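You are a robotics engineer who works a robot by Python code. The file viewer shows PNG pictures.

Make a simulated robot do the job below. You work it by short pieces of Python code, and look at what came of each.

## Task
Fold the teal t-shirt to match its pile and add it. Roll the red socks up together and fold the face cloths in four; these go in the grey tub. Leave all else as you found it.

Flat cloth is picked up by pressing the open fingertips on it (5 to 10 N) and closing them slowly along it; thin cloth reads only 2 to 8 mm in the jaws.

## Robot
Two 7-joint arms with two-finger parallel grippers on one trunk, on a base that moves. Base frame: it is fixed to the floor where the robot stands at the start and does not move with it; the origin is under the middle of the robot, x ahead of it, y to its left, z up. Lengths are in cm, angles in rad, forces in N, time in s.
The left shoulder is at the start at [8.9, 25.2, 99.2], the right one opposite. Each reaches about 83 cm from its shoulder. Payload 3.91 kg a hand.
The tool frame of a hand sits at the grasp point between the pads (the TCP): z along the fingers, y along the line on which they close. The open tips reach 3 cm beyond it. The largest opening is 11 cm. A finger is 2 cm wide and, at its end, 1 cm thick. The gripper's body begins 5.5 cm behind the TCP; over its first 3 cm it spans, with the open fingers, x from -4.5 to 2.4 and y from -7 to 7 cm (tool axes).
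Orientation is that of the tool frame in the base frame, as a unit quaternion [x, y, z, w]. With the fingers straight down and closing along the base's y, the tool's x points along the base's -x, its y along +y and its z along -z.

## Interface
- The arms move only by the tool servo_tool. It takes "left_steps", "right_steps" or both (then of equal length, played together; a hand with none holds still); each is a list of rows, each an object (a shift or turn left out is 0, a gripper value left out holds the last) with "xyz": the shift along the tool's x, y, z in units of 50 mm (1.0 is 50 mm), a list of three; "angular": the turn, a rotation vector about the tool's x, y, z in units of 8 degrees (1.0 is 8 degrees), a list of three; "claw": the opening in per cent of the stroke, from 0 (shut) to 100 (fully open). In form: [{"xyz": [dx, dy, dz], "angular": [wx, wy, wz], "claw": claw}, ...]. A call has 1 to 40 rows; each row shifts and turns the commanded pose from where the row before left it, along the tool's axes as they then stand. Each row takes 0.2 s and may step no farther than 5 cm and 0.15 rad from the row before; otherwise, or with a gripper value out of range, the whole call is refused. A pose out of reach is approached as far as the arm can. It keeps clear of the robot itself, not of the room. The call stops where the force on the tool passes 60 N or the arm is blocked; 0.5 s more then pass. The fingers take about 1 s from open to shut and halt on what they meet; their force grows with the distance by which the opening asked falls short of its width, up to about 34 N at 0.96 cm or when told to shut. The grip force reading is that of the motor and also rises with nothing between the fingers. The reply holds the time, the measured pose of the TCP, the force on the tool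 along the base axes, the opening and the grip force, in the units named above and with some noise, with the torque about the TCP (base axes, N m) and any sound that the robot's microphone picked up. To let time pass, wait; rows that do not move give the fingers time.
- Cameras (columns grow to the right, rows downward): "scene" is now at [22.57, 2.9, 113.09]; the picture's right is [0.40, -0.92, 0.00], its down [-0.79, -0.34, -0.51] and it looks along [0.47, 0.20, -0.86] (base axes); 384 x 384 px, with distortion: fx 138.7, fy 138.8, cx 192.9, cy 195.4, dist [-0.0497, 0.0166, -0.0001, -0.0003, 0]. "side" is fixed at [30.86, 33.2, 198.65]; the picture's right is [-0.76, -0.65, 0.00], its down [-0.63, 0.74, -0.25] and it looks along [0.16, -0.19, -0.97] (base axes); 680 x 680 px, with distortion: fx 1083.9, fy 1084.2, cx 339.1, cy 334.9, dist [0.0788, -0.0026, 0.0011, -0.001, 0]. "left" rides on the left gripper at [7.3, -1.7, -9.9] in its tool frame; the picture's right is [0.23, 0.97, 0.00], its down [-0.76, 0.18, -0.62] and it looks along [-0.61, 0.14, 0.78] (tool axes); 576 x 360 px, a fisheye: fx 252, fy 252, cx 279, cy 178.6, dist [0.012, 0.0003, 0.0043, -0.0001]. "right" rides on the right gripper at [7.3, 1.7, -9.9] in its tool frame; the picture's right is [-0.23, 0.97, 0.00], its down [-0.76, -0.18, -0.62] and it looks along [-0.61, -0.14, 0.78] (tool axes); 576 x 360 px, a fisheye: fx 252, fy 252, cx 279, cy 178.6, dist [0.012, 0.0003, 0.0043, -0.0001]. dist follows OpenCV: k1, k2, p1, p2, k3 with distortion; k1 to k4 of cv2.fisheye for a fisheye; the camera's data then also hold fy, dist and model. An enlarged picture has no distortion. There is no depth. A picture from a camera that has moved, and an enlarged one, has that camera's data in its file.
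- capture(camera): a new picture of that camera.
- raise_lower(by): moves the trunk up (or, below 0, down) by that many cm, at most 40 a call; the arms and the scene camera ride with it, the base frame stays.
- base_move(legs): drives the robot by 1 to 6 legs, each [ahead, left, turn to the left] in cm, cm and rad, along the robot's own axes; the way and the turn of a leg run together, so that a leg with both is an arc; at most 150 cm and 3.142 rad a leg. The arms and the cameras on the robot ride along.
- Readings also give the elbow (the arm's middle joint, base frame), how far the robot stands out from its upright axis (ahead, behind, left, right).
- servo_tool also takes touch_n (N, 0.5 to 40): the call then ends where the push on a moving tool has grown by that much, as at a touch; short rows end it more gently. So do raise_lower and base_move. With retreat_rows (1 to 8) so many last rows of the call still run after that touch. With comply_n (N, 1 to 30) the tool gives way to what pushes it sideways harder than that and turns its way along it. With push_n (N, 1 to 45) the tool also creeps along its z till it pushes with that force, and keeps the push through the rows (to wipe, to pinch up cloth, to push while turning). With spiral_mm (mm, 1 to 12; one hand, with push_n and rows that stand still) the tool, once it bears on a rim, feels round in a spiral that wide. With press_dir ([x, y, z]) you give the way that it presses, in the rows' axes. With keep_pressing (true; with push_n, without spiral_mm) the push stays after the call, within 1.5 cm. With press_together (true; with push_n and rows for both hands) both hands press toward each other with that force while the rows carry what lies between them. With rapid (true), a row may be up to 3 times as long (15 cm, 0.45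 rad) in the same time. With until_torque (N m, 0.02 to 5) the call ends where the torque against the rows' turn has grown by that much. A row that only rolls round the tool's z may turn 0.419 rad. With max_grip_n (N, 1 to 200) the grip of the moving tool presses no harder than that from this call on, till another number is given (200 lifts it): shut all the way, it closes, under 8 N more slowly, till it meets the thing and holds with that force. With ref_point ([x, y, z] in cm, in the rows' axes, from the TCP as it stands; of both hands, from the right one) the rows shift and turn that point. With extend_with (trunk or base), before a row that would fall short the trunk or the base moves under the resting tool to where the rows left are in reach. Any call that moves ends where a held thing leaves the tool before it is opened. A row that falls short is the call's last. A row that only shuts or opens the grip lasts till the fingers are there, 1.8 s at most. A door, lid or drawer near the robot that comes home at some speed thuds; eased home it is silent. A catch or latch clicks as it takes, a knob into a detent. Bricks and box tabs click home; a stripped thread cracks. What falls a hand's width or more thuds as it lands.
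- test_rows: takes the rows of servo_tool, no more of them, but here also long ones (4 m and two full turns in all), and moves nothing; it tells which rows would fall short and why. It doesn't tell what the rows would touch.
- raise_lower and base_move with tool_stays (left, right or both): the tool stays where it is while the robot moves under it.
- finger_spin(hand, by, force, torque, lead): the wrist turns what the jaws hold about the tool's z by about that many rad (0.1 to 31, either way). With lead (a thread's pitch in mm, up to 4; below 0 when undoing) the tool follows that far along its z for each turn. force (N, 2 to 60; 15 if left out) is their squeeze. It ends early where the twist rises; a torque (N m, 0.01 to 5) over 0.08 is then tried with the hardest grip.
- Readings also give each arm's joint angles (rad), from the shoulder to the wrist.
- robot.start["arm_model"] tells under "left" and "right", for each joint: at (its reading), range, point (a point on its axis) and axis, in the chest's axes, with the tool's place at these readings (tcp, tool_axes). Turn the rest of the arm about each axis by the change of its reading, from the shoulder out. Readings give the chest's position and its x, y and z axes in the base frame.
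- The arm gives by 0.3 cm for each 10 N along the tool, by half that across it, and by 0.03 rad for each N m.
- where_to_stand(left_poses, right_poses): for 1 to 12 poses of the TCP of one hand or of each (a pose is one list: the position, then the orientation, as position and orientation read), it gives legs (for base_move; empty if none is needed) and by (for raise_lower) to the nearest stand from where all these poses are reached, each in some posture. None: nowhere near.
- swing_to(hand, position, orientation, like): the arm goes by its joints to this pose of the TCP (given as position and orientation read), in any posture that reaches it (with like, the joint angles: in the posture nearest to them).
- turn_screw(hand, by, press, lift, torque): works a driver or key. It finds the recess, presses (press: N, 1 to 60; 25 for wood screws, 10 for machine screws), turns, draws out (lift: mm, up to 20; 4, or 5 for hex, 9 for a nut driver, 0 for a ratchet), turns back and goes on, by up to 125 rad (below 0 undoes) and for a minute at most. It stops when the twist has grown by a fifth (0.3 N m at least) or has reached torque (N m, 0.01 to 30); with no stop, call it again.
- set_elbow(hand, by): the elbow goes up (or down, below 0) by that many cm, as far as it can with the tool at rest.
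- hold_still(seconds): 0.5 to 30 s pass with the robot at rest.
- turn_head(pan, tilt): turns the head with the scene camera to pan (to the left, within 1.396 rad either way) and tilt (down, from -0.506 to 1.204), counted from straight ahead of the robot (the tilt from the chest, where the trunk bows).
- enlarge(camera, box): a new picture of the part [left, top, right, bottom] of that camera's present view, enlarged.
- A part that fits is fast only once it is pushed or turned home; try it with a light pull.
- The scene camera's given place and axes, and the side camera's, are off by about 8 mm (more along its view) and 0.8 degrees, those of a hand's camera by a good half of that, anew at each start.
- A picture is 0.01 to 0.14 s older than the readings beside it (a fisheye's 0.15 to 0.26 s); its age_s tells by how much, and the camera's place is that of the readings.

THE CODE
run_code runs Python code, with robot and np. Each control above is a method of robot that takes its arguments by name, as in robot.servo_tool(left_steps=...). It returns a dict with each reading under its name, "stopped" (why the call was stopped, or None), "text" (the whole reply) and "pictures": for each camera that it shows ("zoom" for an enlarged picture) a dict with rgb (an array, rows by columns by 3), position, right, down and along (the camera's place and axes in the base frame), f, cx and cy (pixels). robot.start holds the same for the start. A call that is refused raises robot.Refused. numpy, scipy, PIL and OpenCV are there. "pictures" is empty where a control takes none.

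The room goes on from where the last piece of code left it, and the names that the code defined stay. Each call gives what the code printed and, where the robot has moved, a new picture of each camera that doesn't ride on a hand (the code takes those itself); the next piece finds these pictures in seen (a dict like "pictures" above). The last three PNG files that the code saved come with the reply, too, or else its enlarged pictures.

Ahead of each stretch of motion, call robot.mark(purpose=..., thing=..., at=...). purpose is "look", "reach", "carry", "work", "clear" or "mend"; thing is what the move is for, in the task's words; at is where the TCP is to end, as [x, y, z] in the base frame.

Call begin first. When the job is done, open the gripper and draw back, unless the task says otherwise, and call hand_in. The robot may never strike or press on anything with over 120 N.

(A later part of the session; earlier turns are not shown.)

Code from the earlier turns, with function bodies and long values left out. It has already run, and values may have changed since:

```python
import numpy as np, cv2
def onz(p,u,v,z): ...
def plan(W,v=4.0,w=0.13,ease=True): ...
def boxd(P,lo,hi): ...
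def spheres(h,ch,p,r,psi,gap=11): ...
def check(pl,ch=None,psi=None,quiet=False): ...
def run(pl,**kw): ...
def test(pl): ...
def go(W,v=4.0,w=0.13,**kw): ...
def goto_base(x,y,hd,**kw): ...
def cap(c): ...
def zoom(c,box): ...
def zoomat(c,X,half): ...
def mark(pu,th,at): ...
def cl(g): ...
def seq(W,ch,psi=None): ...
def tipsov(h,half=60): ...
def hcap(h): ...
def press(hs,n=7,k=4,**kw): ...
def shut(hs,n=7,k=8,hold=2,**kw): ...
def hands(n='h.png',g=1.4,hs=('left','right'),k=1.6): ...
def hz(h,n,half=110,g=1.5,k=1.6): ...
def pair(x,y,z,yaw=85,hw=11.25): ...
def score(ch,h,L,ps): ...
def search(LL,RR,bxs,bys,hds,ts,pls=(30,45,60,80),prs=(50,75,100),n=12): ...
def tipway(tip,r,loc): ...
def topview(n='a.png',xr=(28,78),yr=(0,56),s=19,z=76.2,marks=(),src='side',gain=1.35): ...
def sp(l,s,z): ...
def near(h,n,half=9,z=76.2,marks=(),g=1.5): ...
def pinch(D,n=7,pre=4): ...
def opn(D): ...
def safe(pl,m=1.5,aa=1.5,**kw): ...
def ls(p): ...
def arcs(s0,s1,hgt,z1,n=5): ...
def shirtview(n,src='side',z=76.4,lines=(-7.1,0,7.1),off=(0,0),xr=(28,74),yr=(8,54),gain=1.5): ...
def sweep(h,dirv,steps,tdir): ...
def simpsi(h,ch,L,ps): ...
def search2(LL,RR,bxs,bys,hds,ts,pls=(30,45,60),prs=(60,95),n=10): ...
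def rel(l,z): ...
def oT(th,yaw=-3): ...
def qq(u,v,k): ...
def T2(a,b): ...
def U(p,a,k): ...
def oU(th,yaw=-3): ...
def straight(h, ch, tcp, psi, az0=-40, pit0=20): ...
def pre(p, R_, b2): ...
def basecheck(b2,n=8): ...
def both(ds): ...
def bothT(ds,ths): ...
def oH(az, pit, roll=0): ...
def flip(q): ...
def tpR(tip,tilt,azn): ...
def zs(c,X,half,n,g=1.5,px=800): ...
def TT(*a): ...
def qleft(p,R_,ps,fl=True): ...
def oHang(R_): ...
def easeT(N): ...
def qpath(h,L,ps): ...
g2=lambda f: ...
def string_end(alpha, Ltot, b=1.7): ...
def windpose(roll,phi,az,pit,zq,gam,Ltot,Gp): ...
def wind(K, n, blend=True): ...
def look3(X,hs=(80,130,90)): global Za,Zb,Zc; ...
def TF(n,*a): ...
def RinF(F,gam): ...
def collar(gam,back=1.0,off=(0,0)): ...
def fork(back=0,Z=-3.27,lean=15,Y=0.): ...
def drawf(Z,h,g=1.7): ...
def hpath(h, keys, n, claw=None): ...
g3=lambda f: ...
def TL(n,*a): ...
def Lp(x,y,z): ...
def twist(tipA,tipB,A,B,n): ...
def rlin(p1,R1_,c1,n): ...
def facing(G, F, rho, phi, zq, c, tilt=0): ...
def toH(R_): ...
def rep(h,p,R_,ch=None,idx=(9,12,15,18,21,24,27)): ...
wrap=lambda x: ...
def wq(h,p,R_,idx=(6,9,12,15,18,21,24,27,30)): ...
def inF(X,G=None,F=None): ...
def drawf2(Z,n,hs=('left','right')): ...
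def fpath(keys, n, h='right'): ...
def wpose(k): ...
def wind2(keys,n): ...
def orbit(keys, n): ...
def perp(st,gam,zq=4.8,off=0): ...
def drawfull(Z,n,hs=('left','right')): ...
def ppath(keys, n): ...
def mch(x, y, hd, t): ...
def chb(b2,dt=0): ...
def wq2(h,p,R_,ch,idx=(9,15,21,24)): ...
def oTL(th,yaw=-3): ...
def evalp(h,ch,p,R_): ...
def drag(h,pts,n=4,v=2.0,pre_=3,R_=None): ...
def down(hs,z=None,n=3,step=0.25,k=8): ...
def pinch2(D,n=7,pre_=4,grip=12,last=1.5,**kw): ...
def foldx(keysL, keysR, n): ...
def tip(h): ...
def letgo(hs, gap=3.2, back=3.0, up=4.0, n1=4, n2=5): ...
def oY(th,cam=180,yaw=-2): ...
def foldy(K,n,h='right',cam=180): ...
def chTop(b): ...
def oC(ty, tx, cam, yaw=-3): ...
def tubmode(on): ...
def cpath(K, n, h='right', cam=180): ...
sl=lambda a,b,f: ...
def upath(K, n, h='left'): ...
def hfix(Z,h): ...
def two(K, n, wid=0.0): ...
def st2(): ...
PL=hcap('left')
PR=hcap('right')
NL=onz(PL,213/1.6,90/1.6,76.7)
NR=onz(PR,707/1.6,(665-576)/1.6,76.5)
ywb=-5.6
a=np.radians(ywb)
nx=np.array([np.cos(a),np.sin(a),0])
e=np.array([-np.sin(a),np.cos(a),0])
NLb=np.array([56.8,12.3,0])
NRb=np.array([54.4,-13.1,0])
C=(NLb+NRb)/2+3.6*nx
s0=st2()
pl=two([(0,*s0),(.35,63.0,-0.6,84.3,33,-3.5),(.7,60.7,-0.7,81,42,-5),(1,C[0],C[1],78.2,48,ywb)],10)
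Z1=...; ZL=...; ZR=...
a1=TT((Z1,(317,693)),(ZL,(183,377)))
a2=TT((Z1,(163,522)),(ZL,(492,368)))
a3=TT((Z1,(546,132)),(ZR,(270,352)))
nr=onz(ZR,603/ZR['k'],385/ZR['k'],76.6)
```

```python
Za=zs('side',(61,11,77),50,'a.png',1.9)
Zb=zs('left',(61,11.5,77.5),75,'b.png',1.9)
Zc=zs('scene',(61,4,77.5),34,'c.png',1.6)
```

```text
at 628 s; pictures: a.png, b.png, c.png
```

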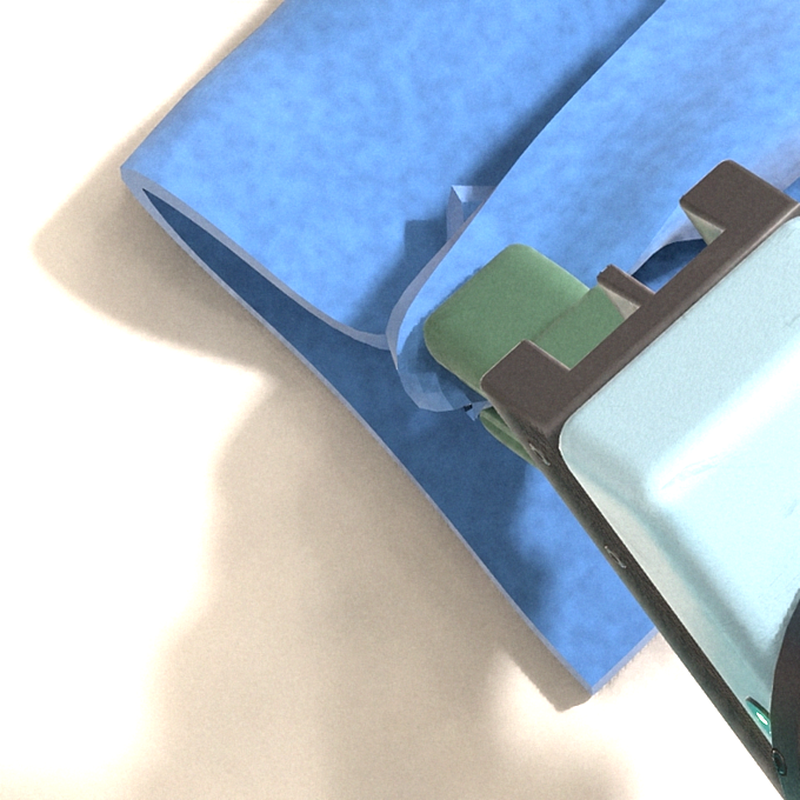

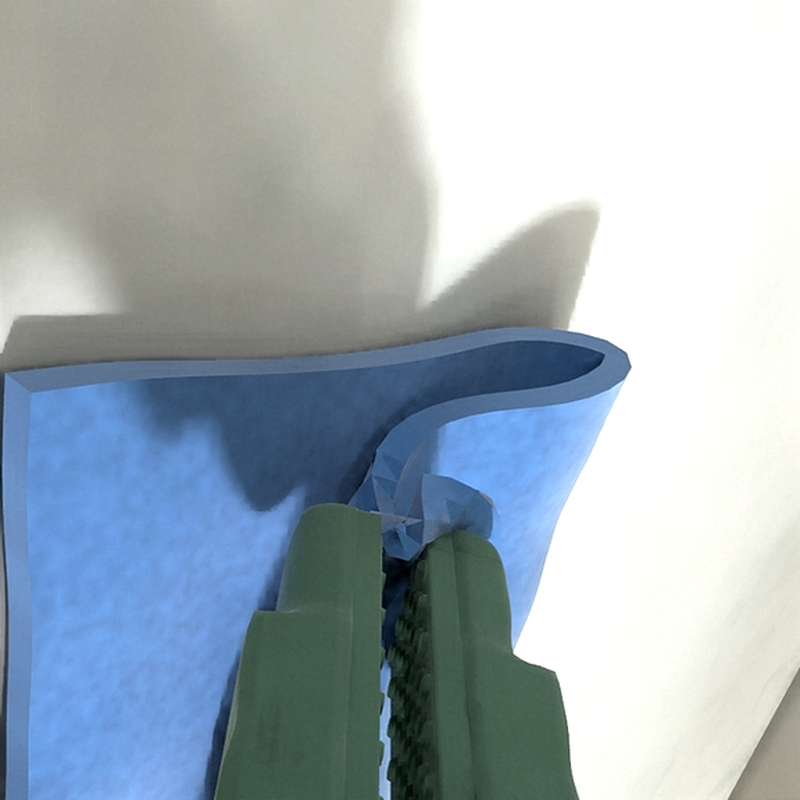

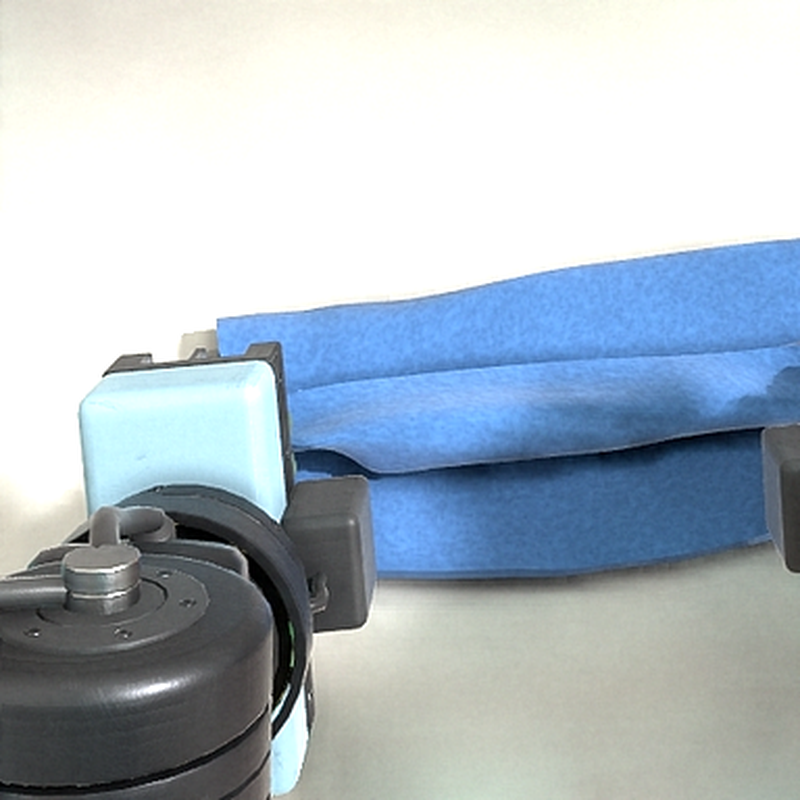

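```python
TL_=tip('left')+2.4*nx-0.35*e+[0,0,1.3];TR_=tip('right')-0.9*nx-0.1*e+[0,0,1.0]
print(np.linalg.norm(TL_-TR_),np.linalg.norm(tip('left')-tip('right')))
RL=oTL(56,ywb);RR=oT(54,ywb)
pl=plan({'left':[(TL_-RL.apply([0,0,3]),RL,None)],'right':[(TR_-RR.apply([0,0,3]),RR,None)]},v=0.7,w=0.04)
if safe(pl,psi={'left':85,'right':90}):
    mark('work','face cloths',pl['left'][-1][0]);run(pl)
    ZL=zs('left',tip('left')+[0,0,-1],130,'b.png',1.4);ZR=zs('right',tip('right')+[2,0,-1],130,'c.png',1.4);Z1=zs('side',(62,0,77),150,'a.png',1.6)
```

```text
21.372033670418833 21.367386209023937
left rows 5 margin (np.float64(0.53), 0, array([ 1.71,  0.41, -1.76,  1.98,  0.27, -1.4 ,  0.06])) out of reach [] {'table': (3.4, 'body', 5)}
right rows 5 margin (np.float64(0.23), 5, array([ 1.69,  0.72, -1.87,  2.28,  0.07, -1.65,  0.32])) out of reach [] {'table': (3.5, 'body', 4)}
arm-arm (np.float64(9.2), 'wrist', 'wrist', 2)
l [60.13  9.51 81.23] z [ 0.82 -0.08 -0.56] F [-0.3 -0.2  0. ] gap 0.41 grip 20.1 E [41.91 40.9  99.41] sw 85 q [ 1.72  0.39 -1.8   1.94  0.13 -1.38  0.11]
r [ 54.84 -11.13  81.03] z [ 0.81 -0.08 -0.59] F [0.  0.3 0.9] gap 0.27 grip 20.5 E [ 41.02 -39.72  99.  ] sw 85 q [ 1.63  0.73 -1.81  2.28  0.05 -1.65  0.27]
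  > left joints allow a turn about the tool's z of: [3.84, -4.189]
  > right joints allow a turn about the tool's z of: [4.189, -4.014]
  > stops so far: 2
at 629 s; pictures: scene, side, b.png, c.png, a.png
```

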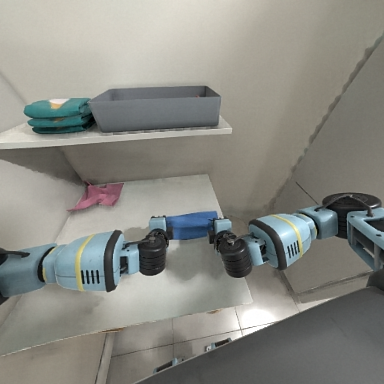

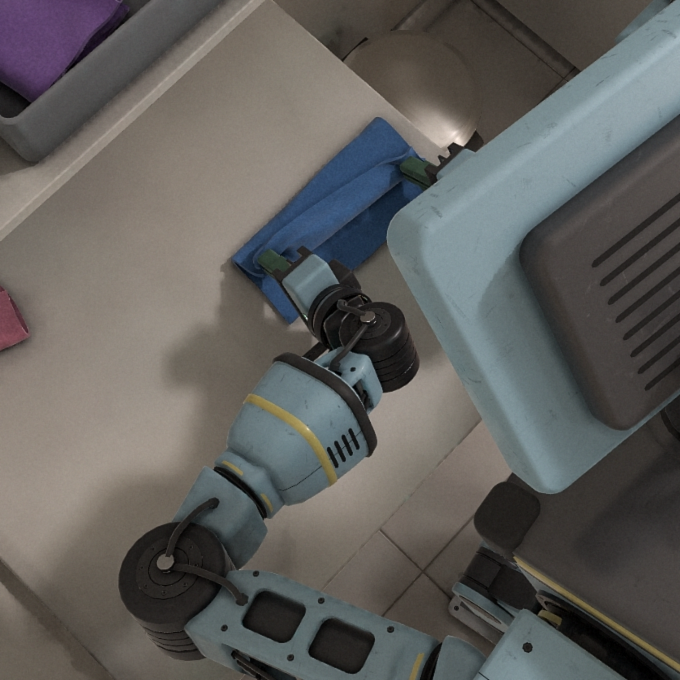

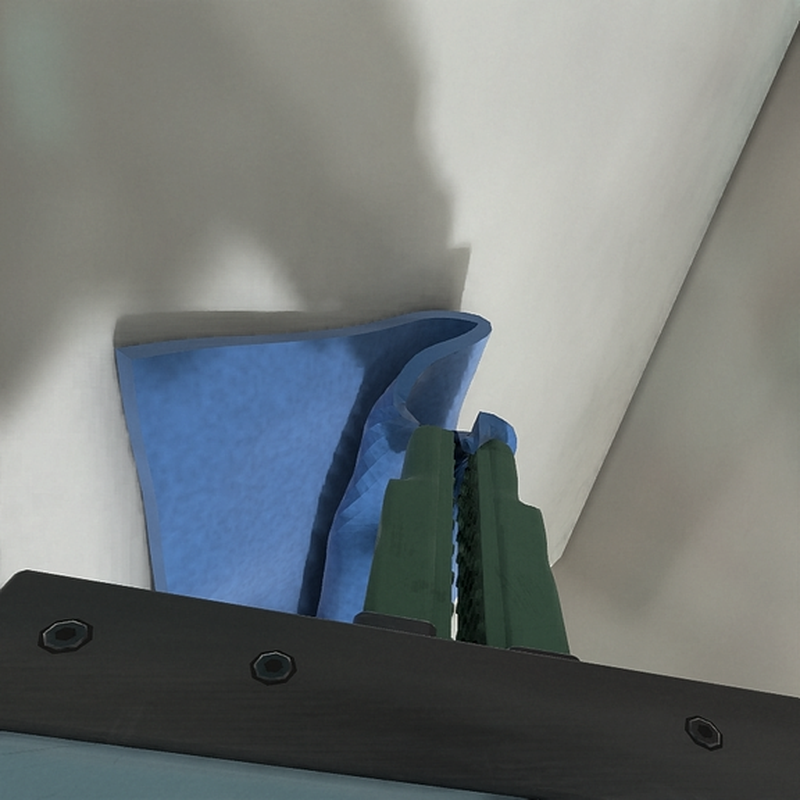

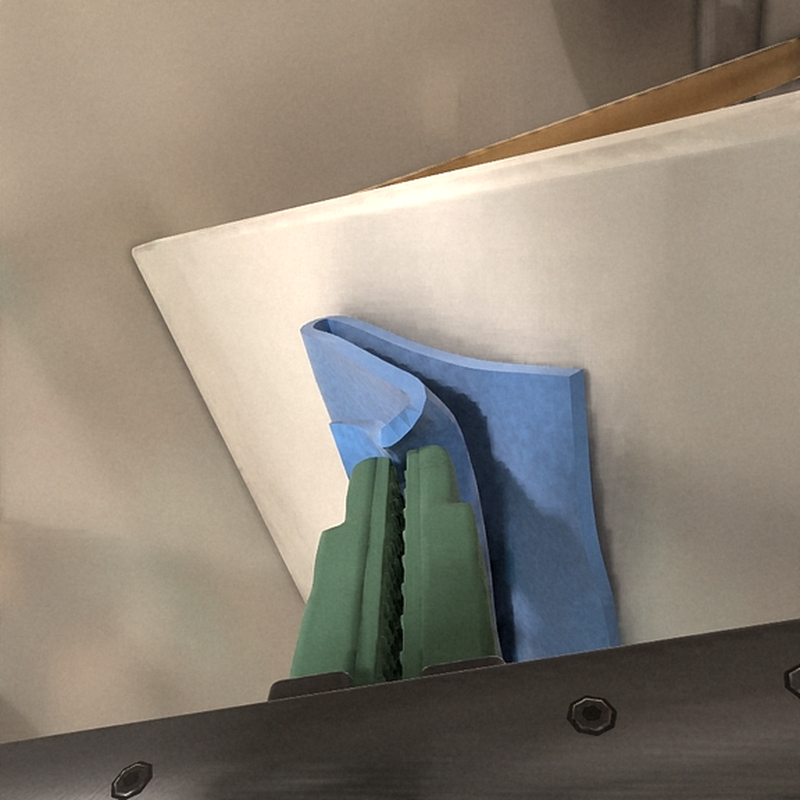

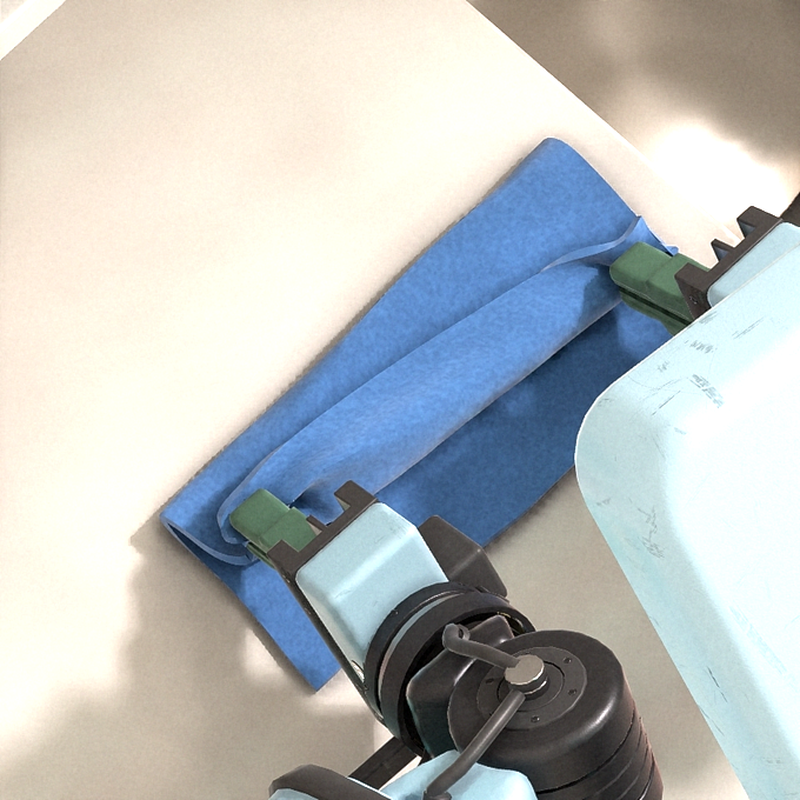

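```python
def ony(P,u,v,y):
    a=onz(P,u,v,70.);o=P['position'];d=a-o;return o+d*(y-o[1])/d[1]
for P,pts,ys in((PL,[(213,90),(330,102),(365,104),(390,109),(410,128),(430,155),(445,180),(455,198)],[12.6,11.9,11.7,11.6,11.5,11.5,11.4,11.3]),
                (PR,[(707,89),(600,82),(520,75),(490,78),(475,95),(467,135),(455,165),(425,195)],[-13.4,-13.7,-13.8,-13.8,-13.7,-13.5,-13.3,-13])):
    X=np.array([ony(P,u/1.6,v/1.6,y) for (u,v),y in zip(pts,ys)]);print(P['position'].round(1));print(X.round(1),np.linalg.norm(np.diff(X,axis=0),axis=1).sum())
Za=zs('side',(63,10,78),42,'a.png',1.9)
Zb=zs('left',(62.5,11,78.5),55,'b.png',2.2)
```

```text
[58.  17.6 97.7]
[[56.7 12.6 76.5]
 [62.7 11.9 77.4]
 [64.7 11.7 77.1]
 [66.  11.6 77.6]
 [66.  11.5 80.4]
 [65.6 11.5 83.8]
 [65.3 11.4 85.9]
 [65.1 11.3 87.1]] 18.99887708219215
[ 56.4 -18.2  97.3]
[[ 54.3 -13.4  76.6]
 [ 59.7 -13.7  76.3]
 [ 65.1 -13.8  72.9]
 [ 67.3 -13.8  72.6]
 [ 66.6 -13.7  76.8]
 [ 64.2 -13.5  83.2]
 [ 63.5 -13.3  85.8]
 [ 63.9 -13.   87.5]] 29.569352159319834
at 629 s; pictures: a.png, b.png
```

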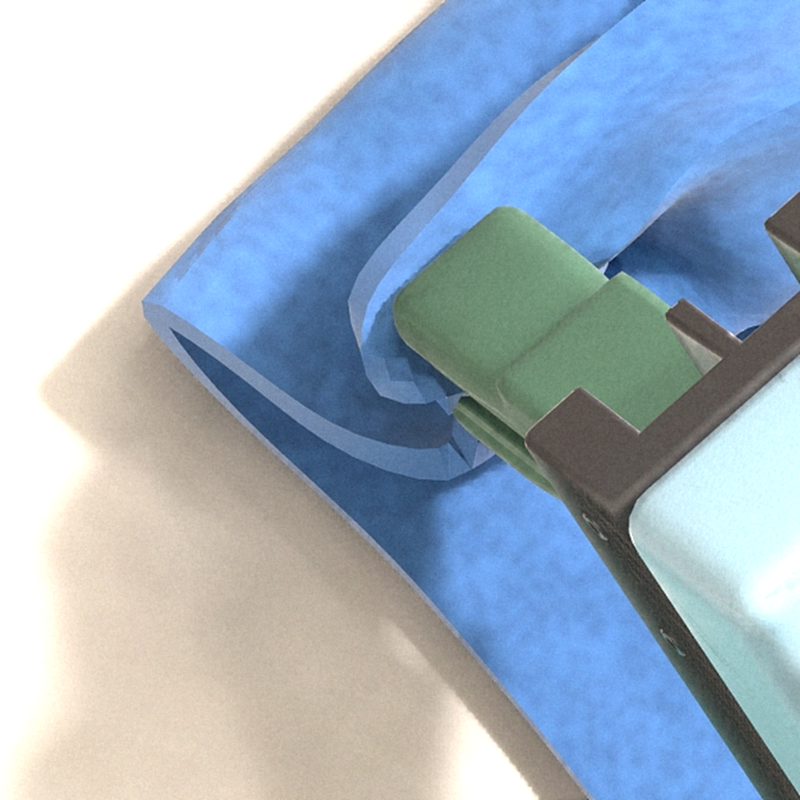

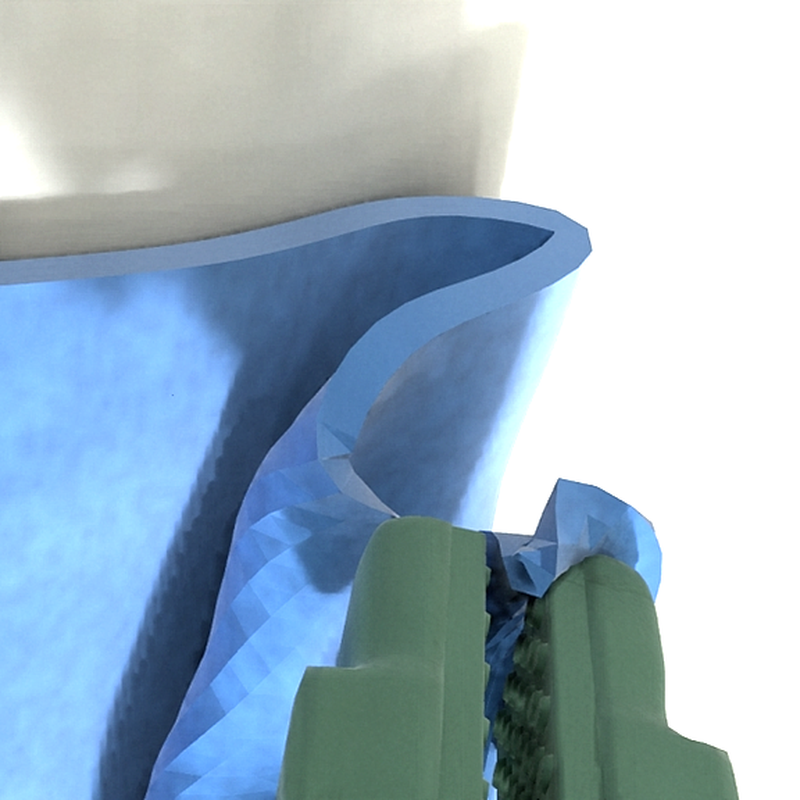

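```python
def W2(h,T,th,yw): R_=(oTL if h=='left' else oT)(th,yw);return (np.array(T,float)-R_.apply([0,0,3]),R_,None)
pl=plan({'left':[W2('left',(67.6,9.3,84.0),44,-7)],'right':[W2('right',(64.4,-11.75,85.3),44,-7)]},v=1.6,w=0.06)
if safe(pl,psi={'left':85,'right':90}):
    mark('mend','face cloths',pl['left'][-1][0]);run(pl)
    ZL=zs('left',tip('left')+[-2,0,-4],130,'b.png',1.4);ZR=zs('right',tip('right')+[-2,0,-4],130,'c.png',1.4);Z1=zs('side',(62,0,77),150,'a.png',1.6)
```

```text
left rows 8 margin (np.float64(0.57), 0, array([ 1.7 ,  0.39, -1.77,  1.94,  0.12, -1.38,  0.08])) out of reach [] {'table': (3.4, 'body', 0)}
right rows 8 margin (np.float64(0.23), 0, array([ 1.69,  0.72, -1.87,  2.28,  0.07, -1.65,  0.32])) out of reach [] {'table': (3.5, 'body', 0)}
arm-arm (np.float64(9.3), 'wrist', 'wrist', 6)
l [65.5   9.55 86.19] z [ 0.69 -0.09 -0.71] F [-0.6 -0.2  0. ] gap 0.41 grip 20.3 E [ 43.69  40.39 104.71] sw 90 q [ 1.89  0.37 -1.69  1.79  0.58 -1.25 -0.13]
r [ 62.34 -11.45  87.44] z [ 0.69 -0.08 -0.72] F [0.1 0.4 1. ] gap 0.27 grip 19.6 E [ 42.79 -39.91 104.51] sw 90 q [ 1.83  0.75 -1.62  2.13  0.53 -1.51  0.07]
  > left joints allow a turn about the tool's z of: [3.665, -4.363]
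  > right joints allow a turn about the tool's z of: [4.363, -3.665]
  > stops so far: 2
at 631 s; pictures: scene, side, b.png, c.png, a.png
```

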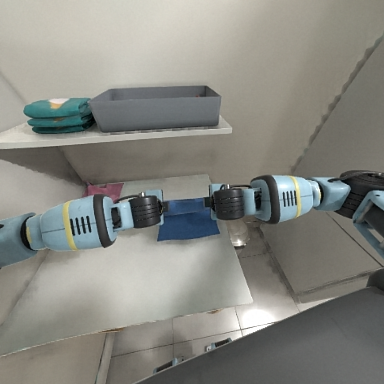

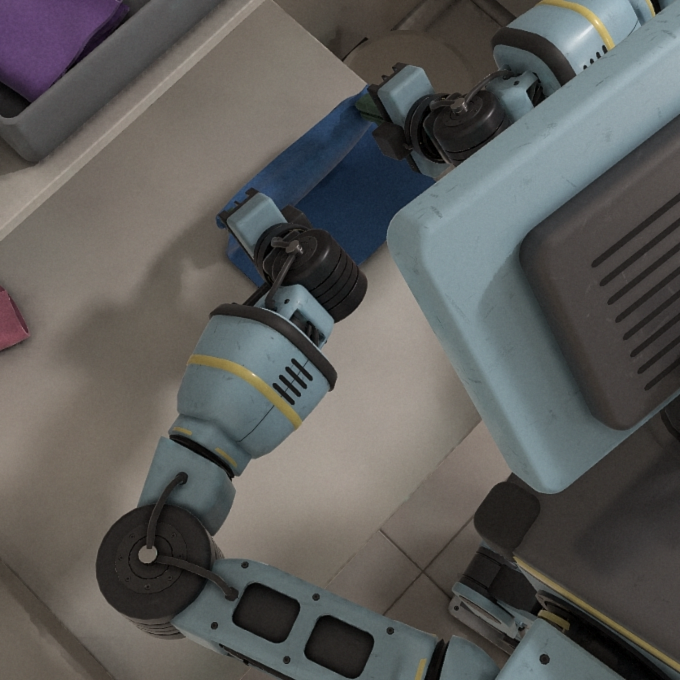

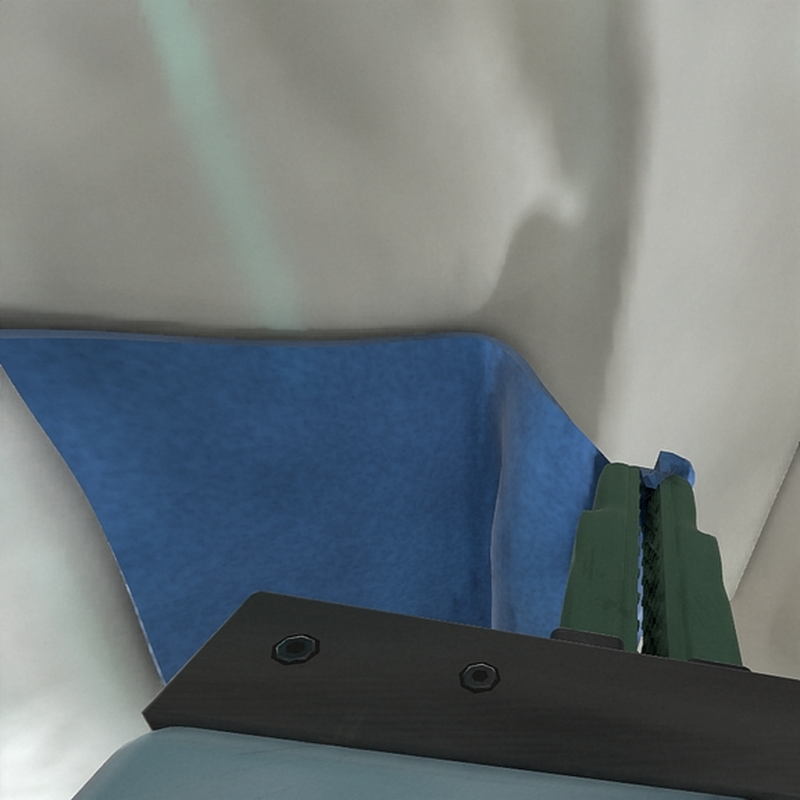

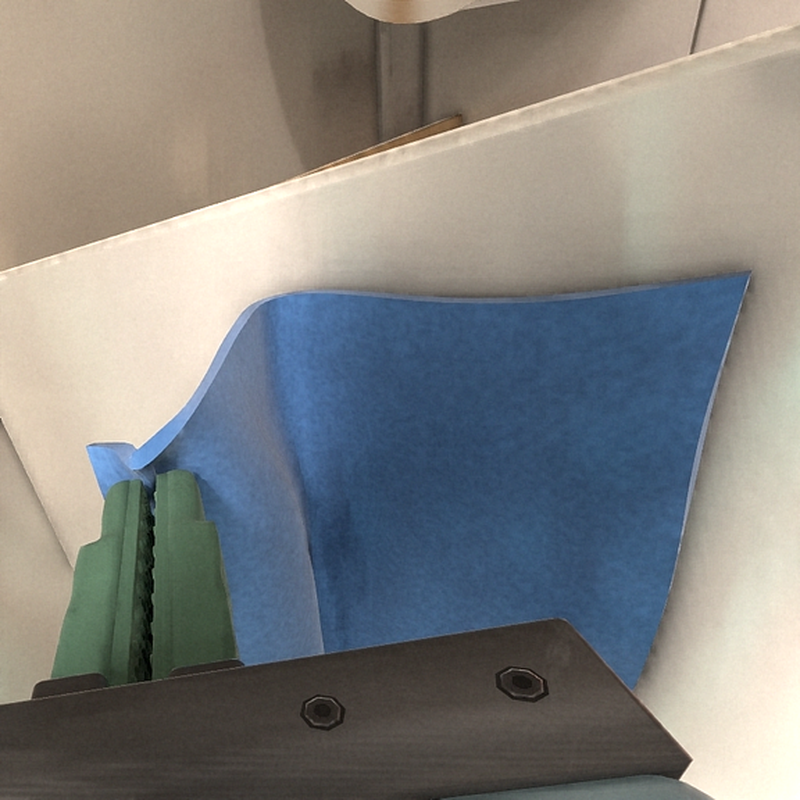

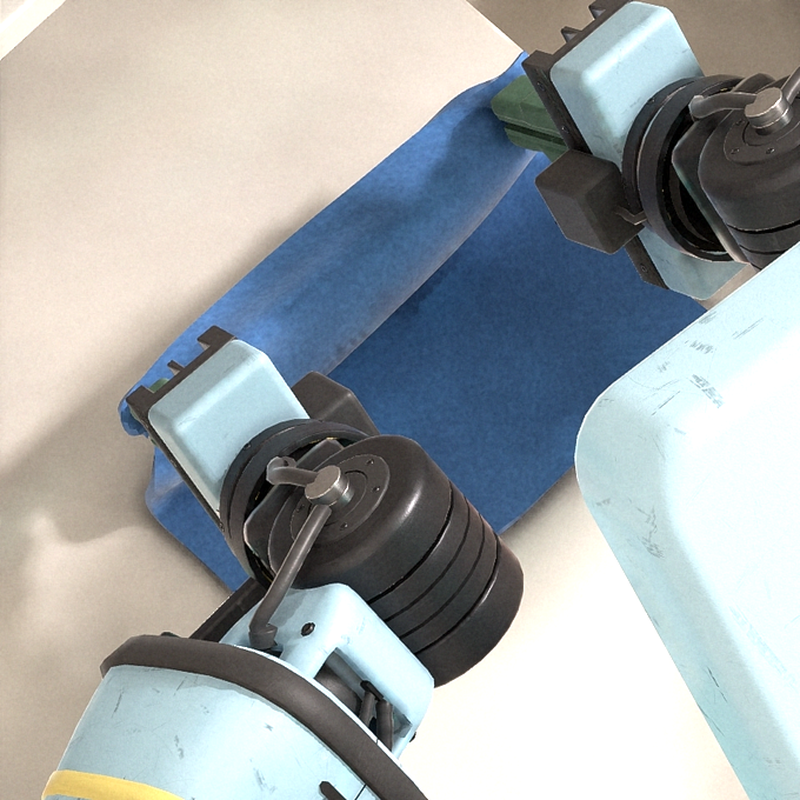

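```python
print('NR',onz(ZR,750/ZR['k'],272/ZR['k'],76.5))
pl=plan({'left':[W2('left',(64.4,9.5,82.6),52,-7),W2('left',(61.2,9.7,79.2),55,-7)],'right':[W2('right',(60.4,-11.5,83.3),52,-7),W2('right',(56.8,-11.2,79.3),55,-7)]},v=1.2,w=0.06)
if safe(pl,psi={'left':85,'right':90}):
    mark('work','face cloths',pl['left'][-1][0]);run(pl)
    ZL=zs('left',tip('left')+[1,0,-1],130,'b.png',1.4);ZR=zs('right',tip('right')+[2,0,-1],130,'c.png',1.4);Z1=zs('side',(62,0,77),150,'a.png',1.6)
```

```text
NR [ 54.24 -13.42  76.5 ]
left rows 10 margin (np.float64(0.52), 10, array([ 1.69,  0.42, -1.78,  1.99,  0.11, -1.38,  0.08])) out of reach [] {'table': (3.2, 'body', 10)}
right rows 10 margin (np.float64(0.23), 9, array([ 1.71,  0.7 , -1.88,  2.28,  0.08, -1.69,  0.34])) out of reach [] {'table': (3.3, 'body', 10)}
arm-arm (np.float64(9.4), 'wrist', 'wrist', 10)
l [58.74 10.08 80.9 ] z [ 0.81 -0.1  -0.58] F [-0.6 -0.5  0. ] gap 0.41 grip 20.0 E [41.6  41.89 99.49] sw 90 q [ 1.73  0.42 -1.82  1.99  0.13 -1.38  0.12]
r [ 54.28 -11.    81.02] z [ 0.81 -0.1  -0.58] F [0.3 0.8 1.2] gap 0.27 grip 19.9 E [ 41.39 -39.1   98.79] sw 85 q [ 1.64  0.71 -1.83  2.29  0.05 -1.7   0.29]
  > left joints allow a turn about the tool's z of: [3.84, -4.189]
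  > right joints allow a turn about the tool's z of: [4.189, -4.014]
  > stops so far: 2
at 634 s; pictures: scene, side, b.png, c.png, a.png
```

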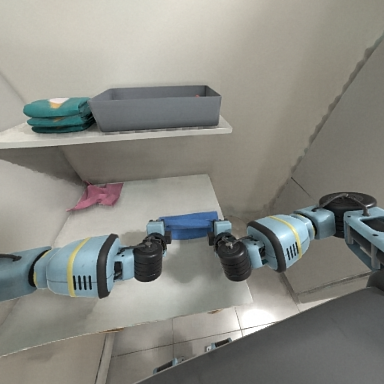

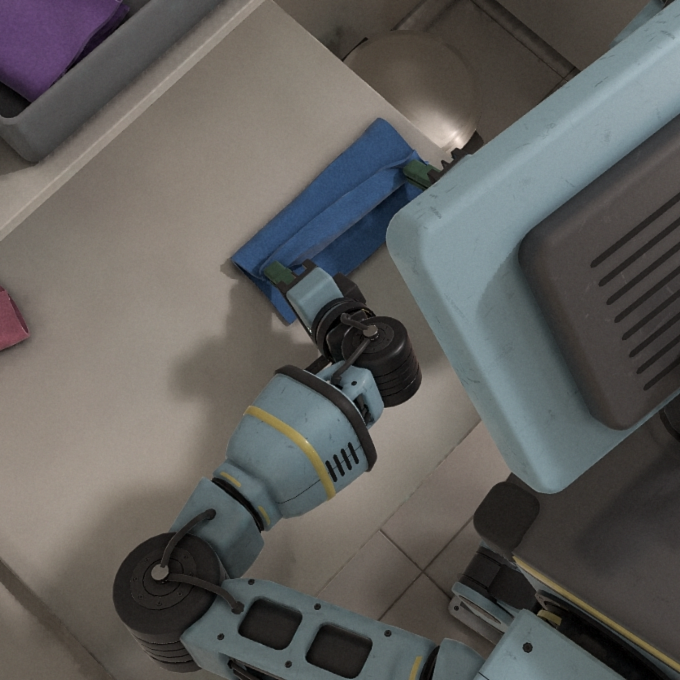

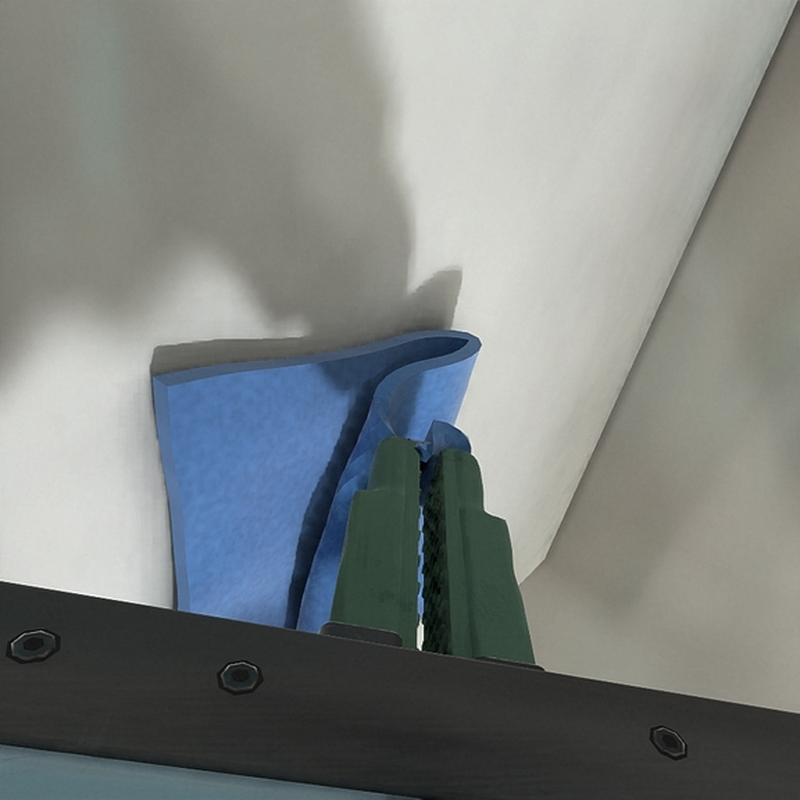

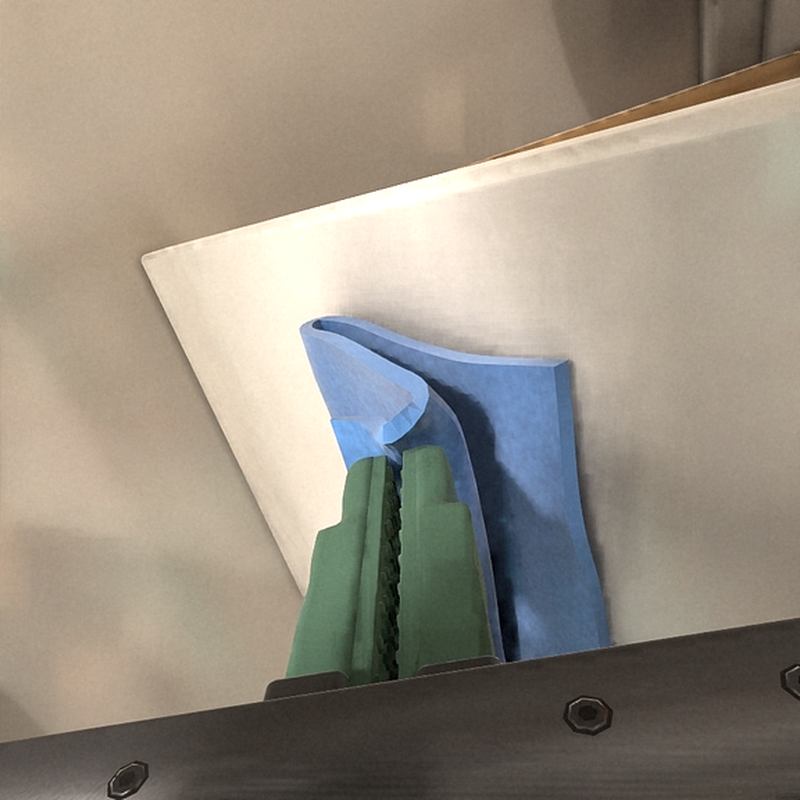

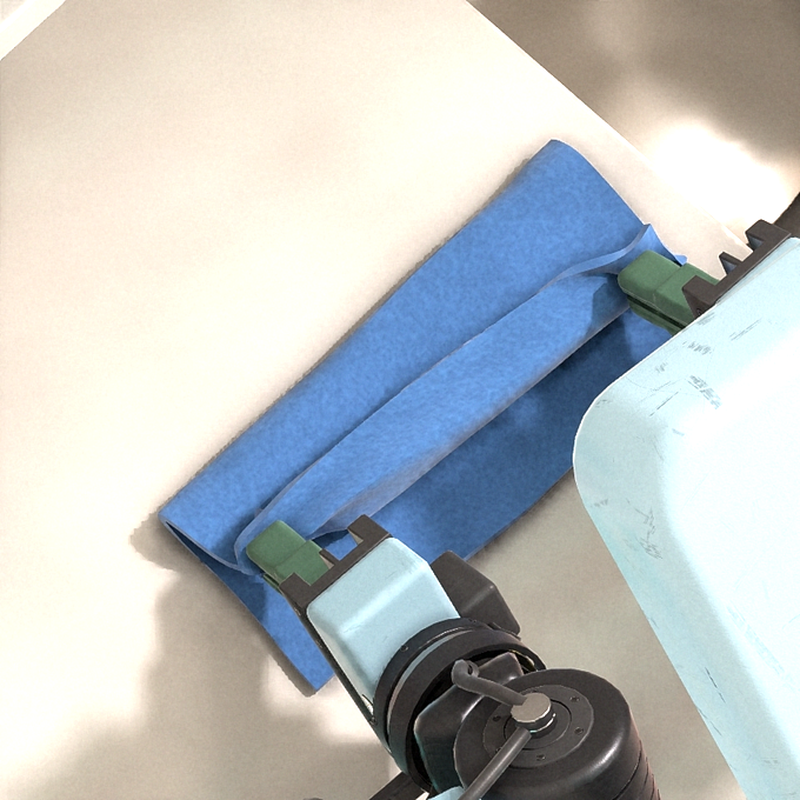

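```python
pl=letgo(['left','right'],gap=2.6,back=2.0,up=0.8,n1=3,n2=2)
for h,s in(('left',1),('right',-1)):
    p,R_,c=pl[h][-1]
    for dy,dz,dx in[(1.2,0.4,-0.5),(3,1.2,-0.8),(4.6,2.4,-0.6),(5.4,3.4,-0.3)]: pl[h].append((p+[dx,s*dy,dz],R_,c))
if safe(pl,psi={'left':85,'right':90}):
    mark('clear','face cloths',pl['left'][-1][0]);run(pl)
    ZL=zs('left',(60,8,77),130,'b.png',1.4);ZR=zs('right',(59,-9,77),130,'c.png',1.4);Z1=zs('side',(62,0,77),150,'a.png',1.6)
```

```text
left rows 9 margin (np.float64(0.29), 9, array([ 1.75,  0.63, -1.67,  2.22,  0.22, -1.41, -0.02])) out of reach [] {'lwall': (1.2, 'elbow', 9), 'table': (3.3, 'body', 0)}
right rows 9 margin (np.float64(0.01), 9, array([ 1.74,  0.94, -1.77,  2.5 ,  0.15, -1.69,  0.21])) out of reach [] {'table': (3.4, 'body', 0)}
arm-arm (np.float64(9.6), 'wrist', 'wrist', 5)
NOT SAFE
at 634 s; pictures: scene, side
```

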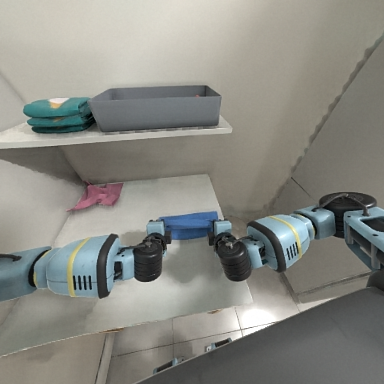

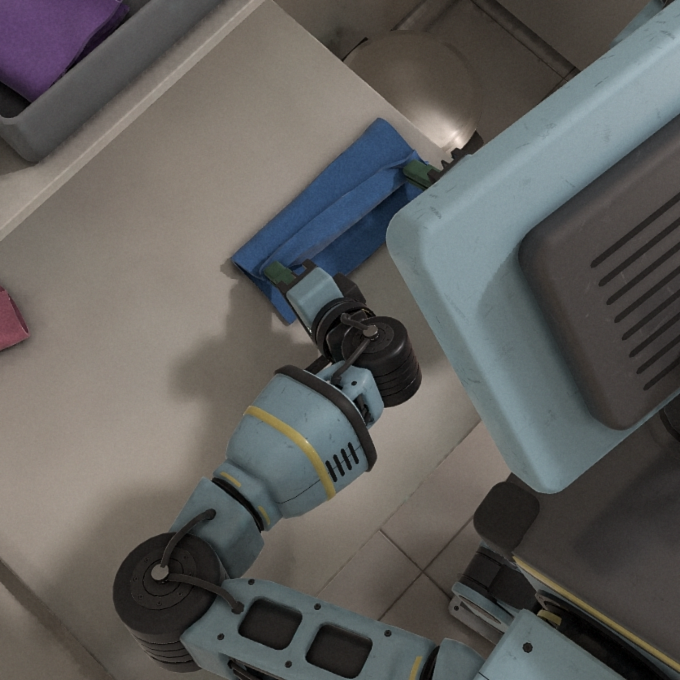

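```python
pl=letgo(['left','right'],gap=2.6,back=1.5,up=0.8,n1=3,n2=2)
for h,s,fo in(('left',1,oTL),('right',-1,oT)):
    p,R_,c=pl[h][-1];T=p+R_.apply([0,0,3])
    for dy,dz,dx,th in[(0.8,0.6,-0.4,52),(1.8,1.6,-0.6,47),(2.7,2.8,-0.4,42),(3.2,3.8,0,37),(3.4,4.3,0.2,34)]:
        Rr=fo(th,-7);pl[h].append((T+[dx,s*dy,dz]-Rr.apply([0,0,3]),Rr,c))
if safe(pl,psi={'left':85,'right':90}):
    mark('clear','face cloths',pl['left'][-1][0]);run(pl)
    ZL=zs('left',(60,8,77),130,'b.png',1.4);ZR=zs('right',(59,-9,77),130,'c.png',1.4);Z1=zs('side',(62,0,77),150,'a.png',1.6)
```

```text
left rows 10 margin (np.float64(0.41), 7, array([ 1.78,  0.49, -1.68,  2.1 ,  0.4 , -1.43, -0.02])) out of reach [] {'lwall': (4.1, 'elbow', 9), 'table': (3.3, 'body', 0)}
right rows 10 margin (np.float64(0.1), 8, array([ 1.85,  0.85, -1.72,  2.41,  0.51, -1.63,  0.21])) out of reach [] {'table': (3.4, 'body', 0)}
arm-arm (np.float64(9.6), 'wrist', 'wrist', 5)
l [59.14 13.45 88.54] z [ 0.55 -0.07 -0.83] F [-0.7 -0.1 -0.2] gap 2.62 grip 0.2 E [ 42.09  44.8  106.61] sw 90 q [ 1.94  0.52 -1.63  2.02  0.82 -1.39 -0.16]
r [ 54.72 -14.41  88.68] z [ 0.56 -0.07 -0.83] F [0.  0.1 0.9] gap 2.59 grip 0.1 E [ 39.89 -43.71 105.49] sw 85 q [ 1.83  0.89 -1.55  2.36  0.74 -1.6   0.08]
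  > left joints allow a turn about the tool's z of: [3.491, -4.363]
  > right joints allow a turn about the tool's z of: [3.491, -3.665]
  > stops so far: 2
at 636 s; pictures: scene, side, b.png, c.png, a.png
```

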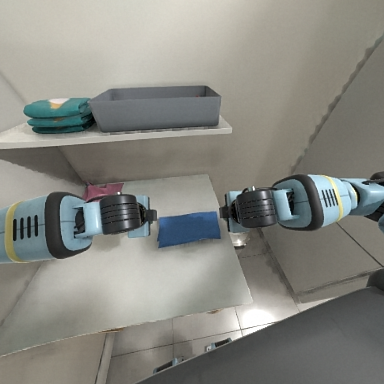

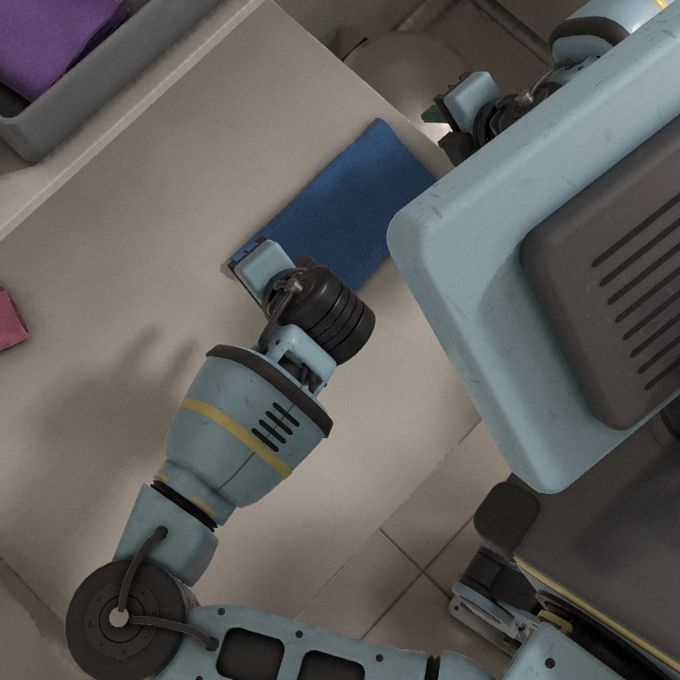

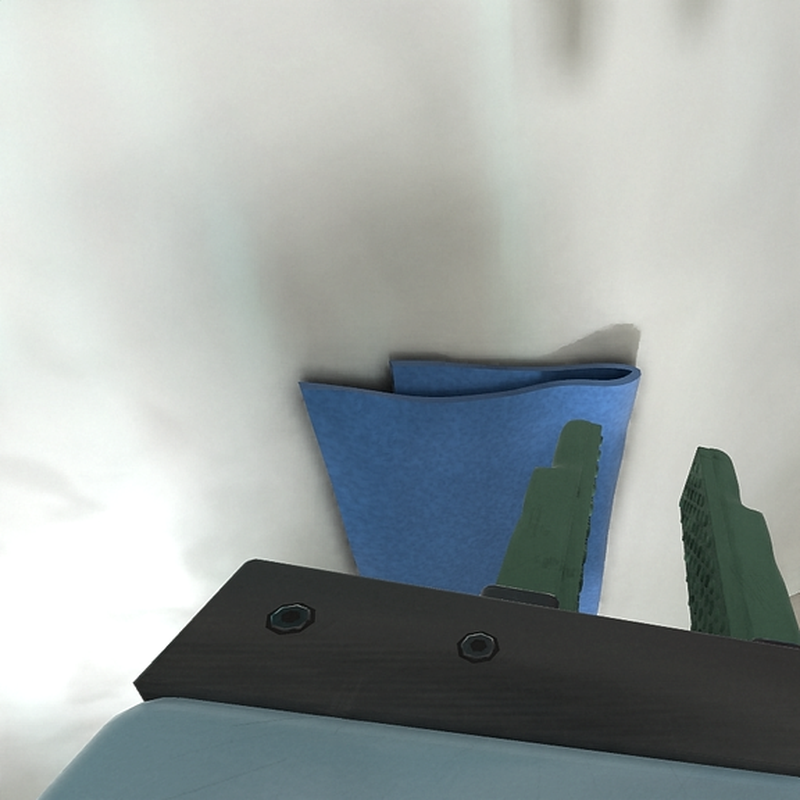

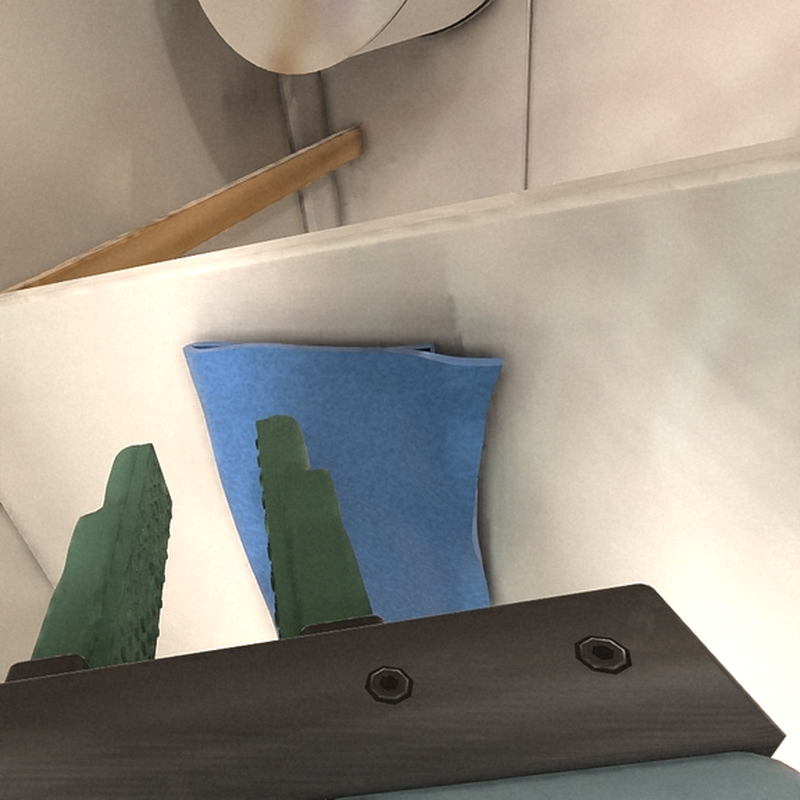

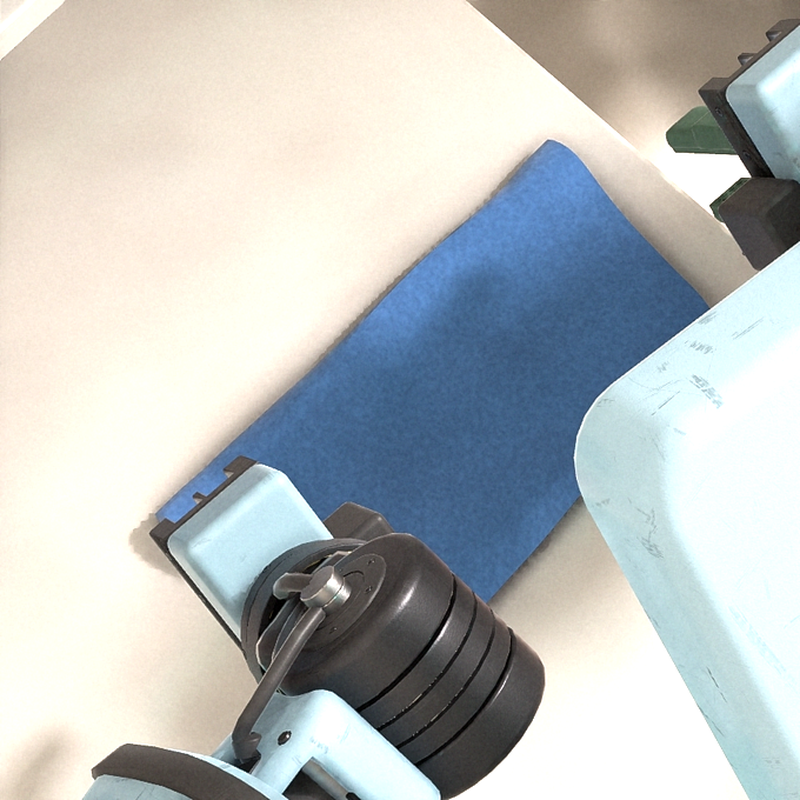

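```python
kl=ZL['k'];kr=ZR['k']
o=lambda Z,u,v,z: onz(Z,u/Z['k'],v/Z['k'],z).round(1)
print('L top',o(ZL,300,383,76.4),'bot',o(ZL,391,363,76.3),'fold',o(ZL,640,374,77.6),'edge',o(ZL,357,570,76.5))
print('R top',o(ZR,502,364,76.6),'bot',o(ZR,433,345,76.4),'fold',o(ZR,184,348,77.3),'edge',o(ZR,476,500,76.7),o(ZR,489,600,76.5))
Zc=zs('scene',(59,0,77),45,'c.png',1.5)
Zd=zs('right',(53,-6,77),75,'b.png',1.5)
Ze=zs('left',(54,6,77),75,'a.png',1.5)
```

```text
L top [53.7 12.3 76.4] bot [56.7 12.6 76.3] fold [66.7 11.4 77.6] edge [53.5  3.6 76.5]
R top [ 51.7 -12.6  76.6] bot [ 54.  -13.4  76.4] fold [ 64.5 -15.   77.3] edge [53.  -7.1 76.7] [52.9 -1.5 76.5]
at 636 s; pictures: c.png, b.png, a.png
```

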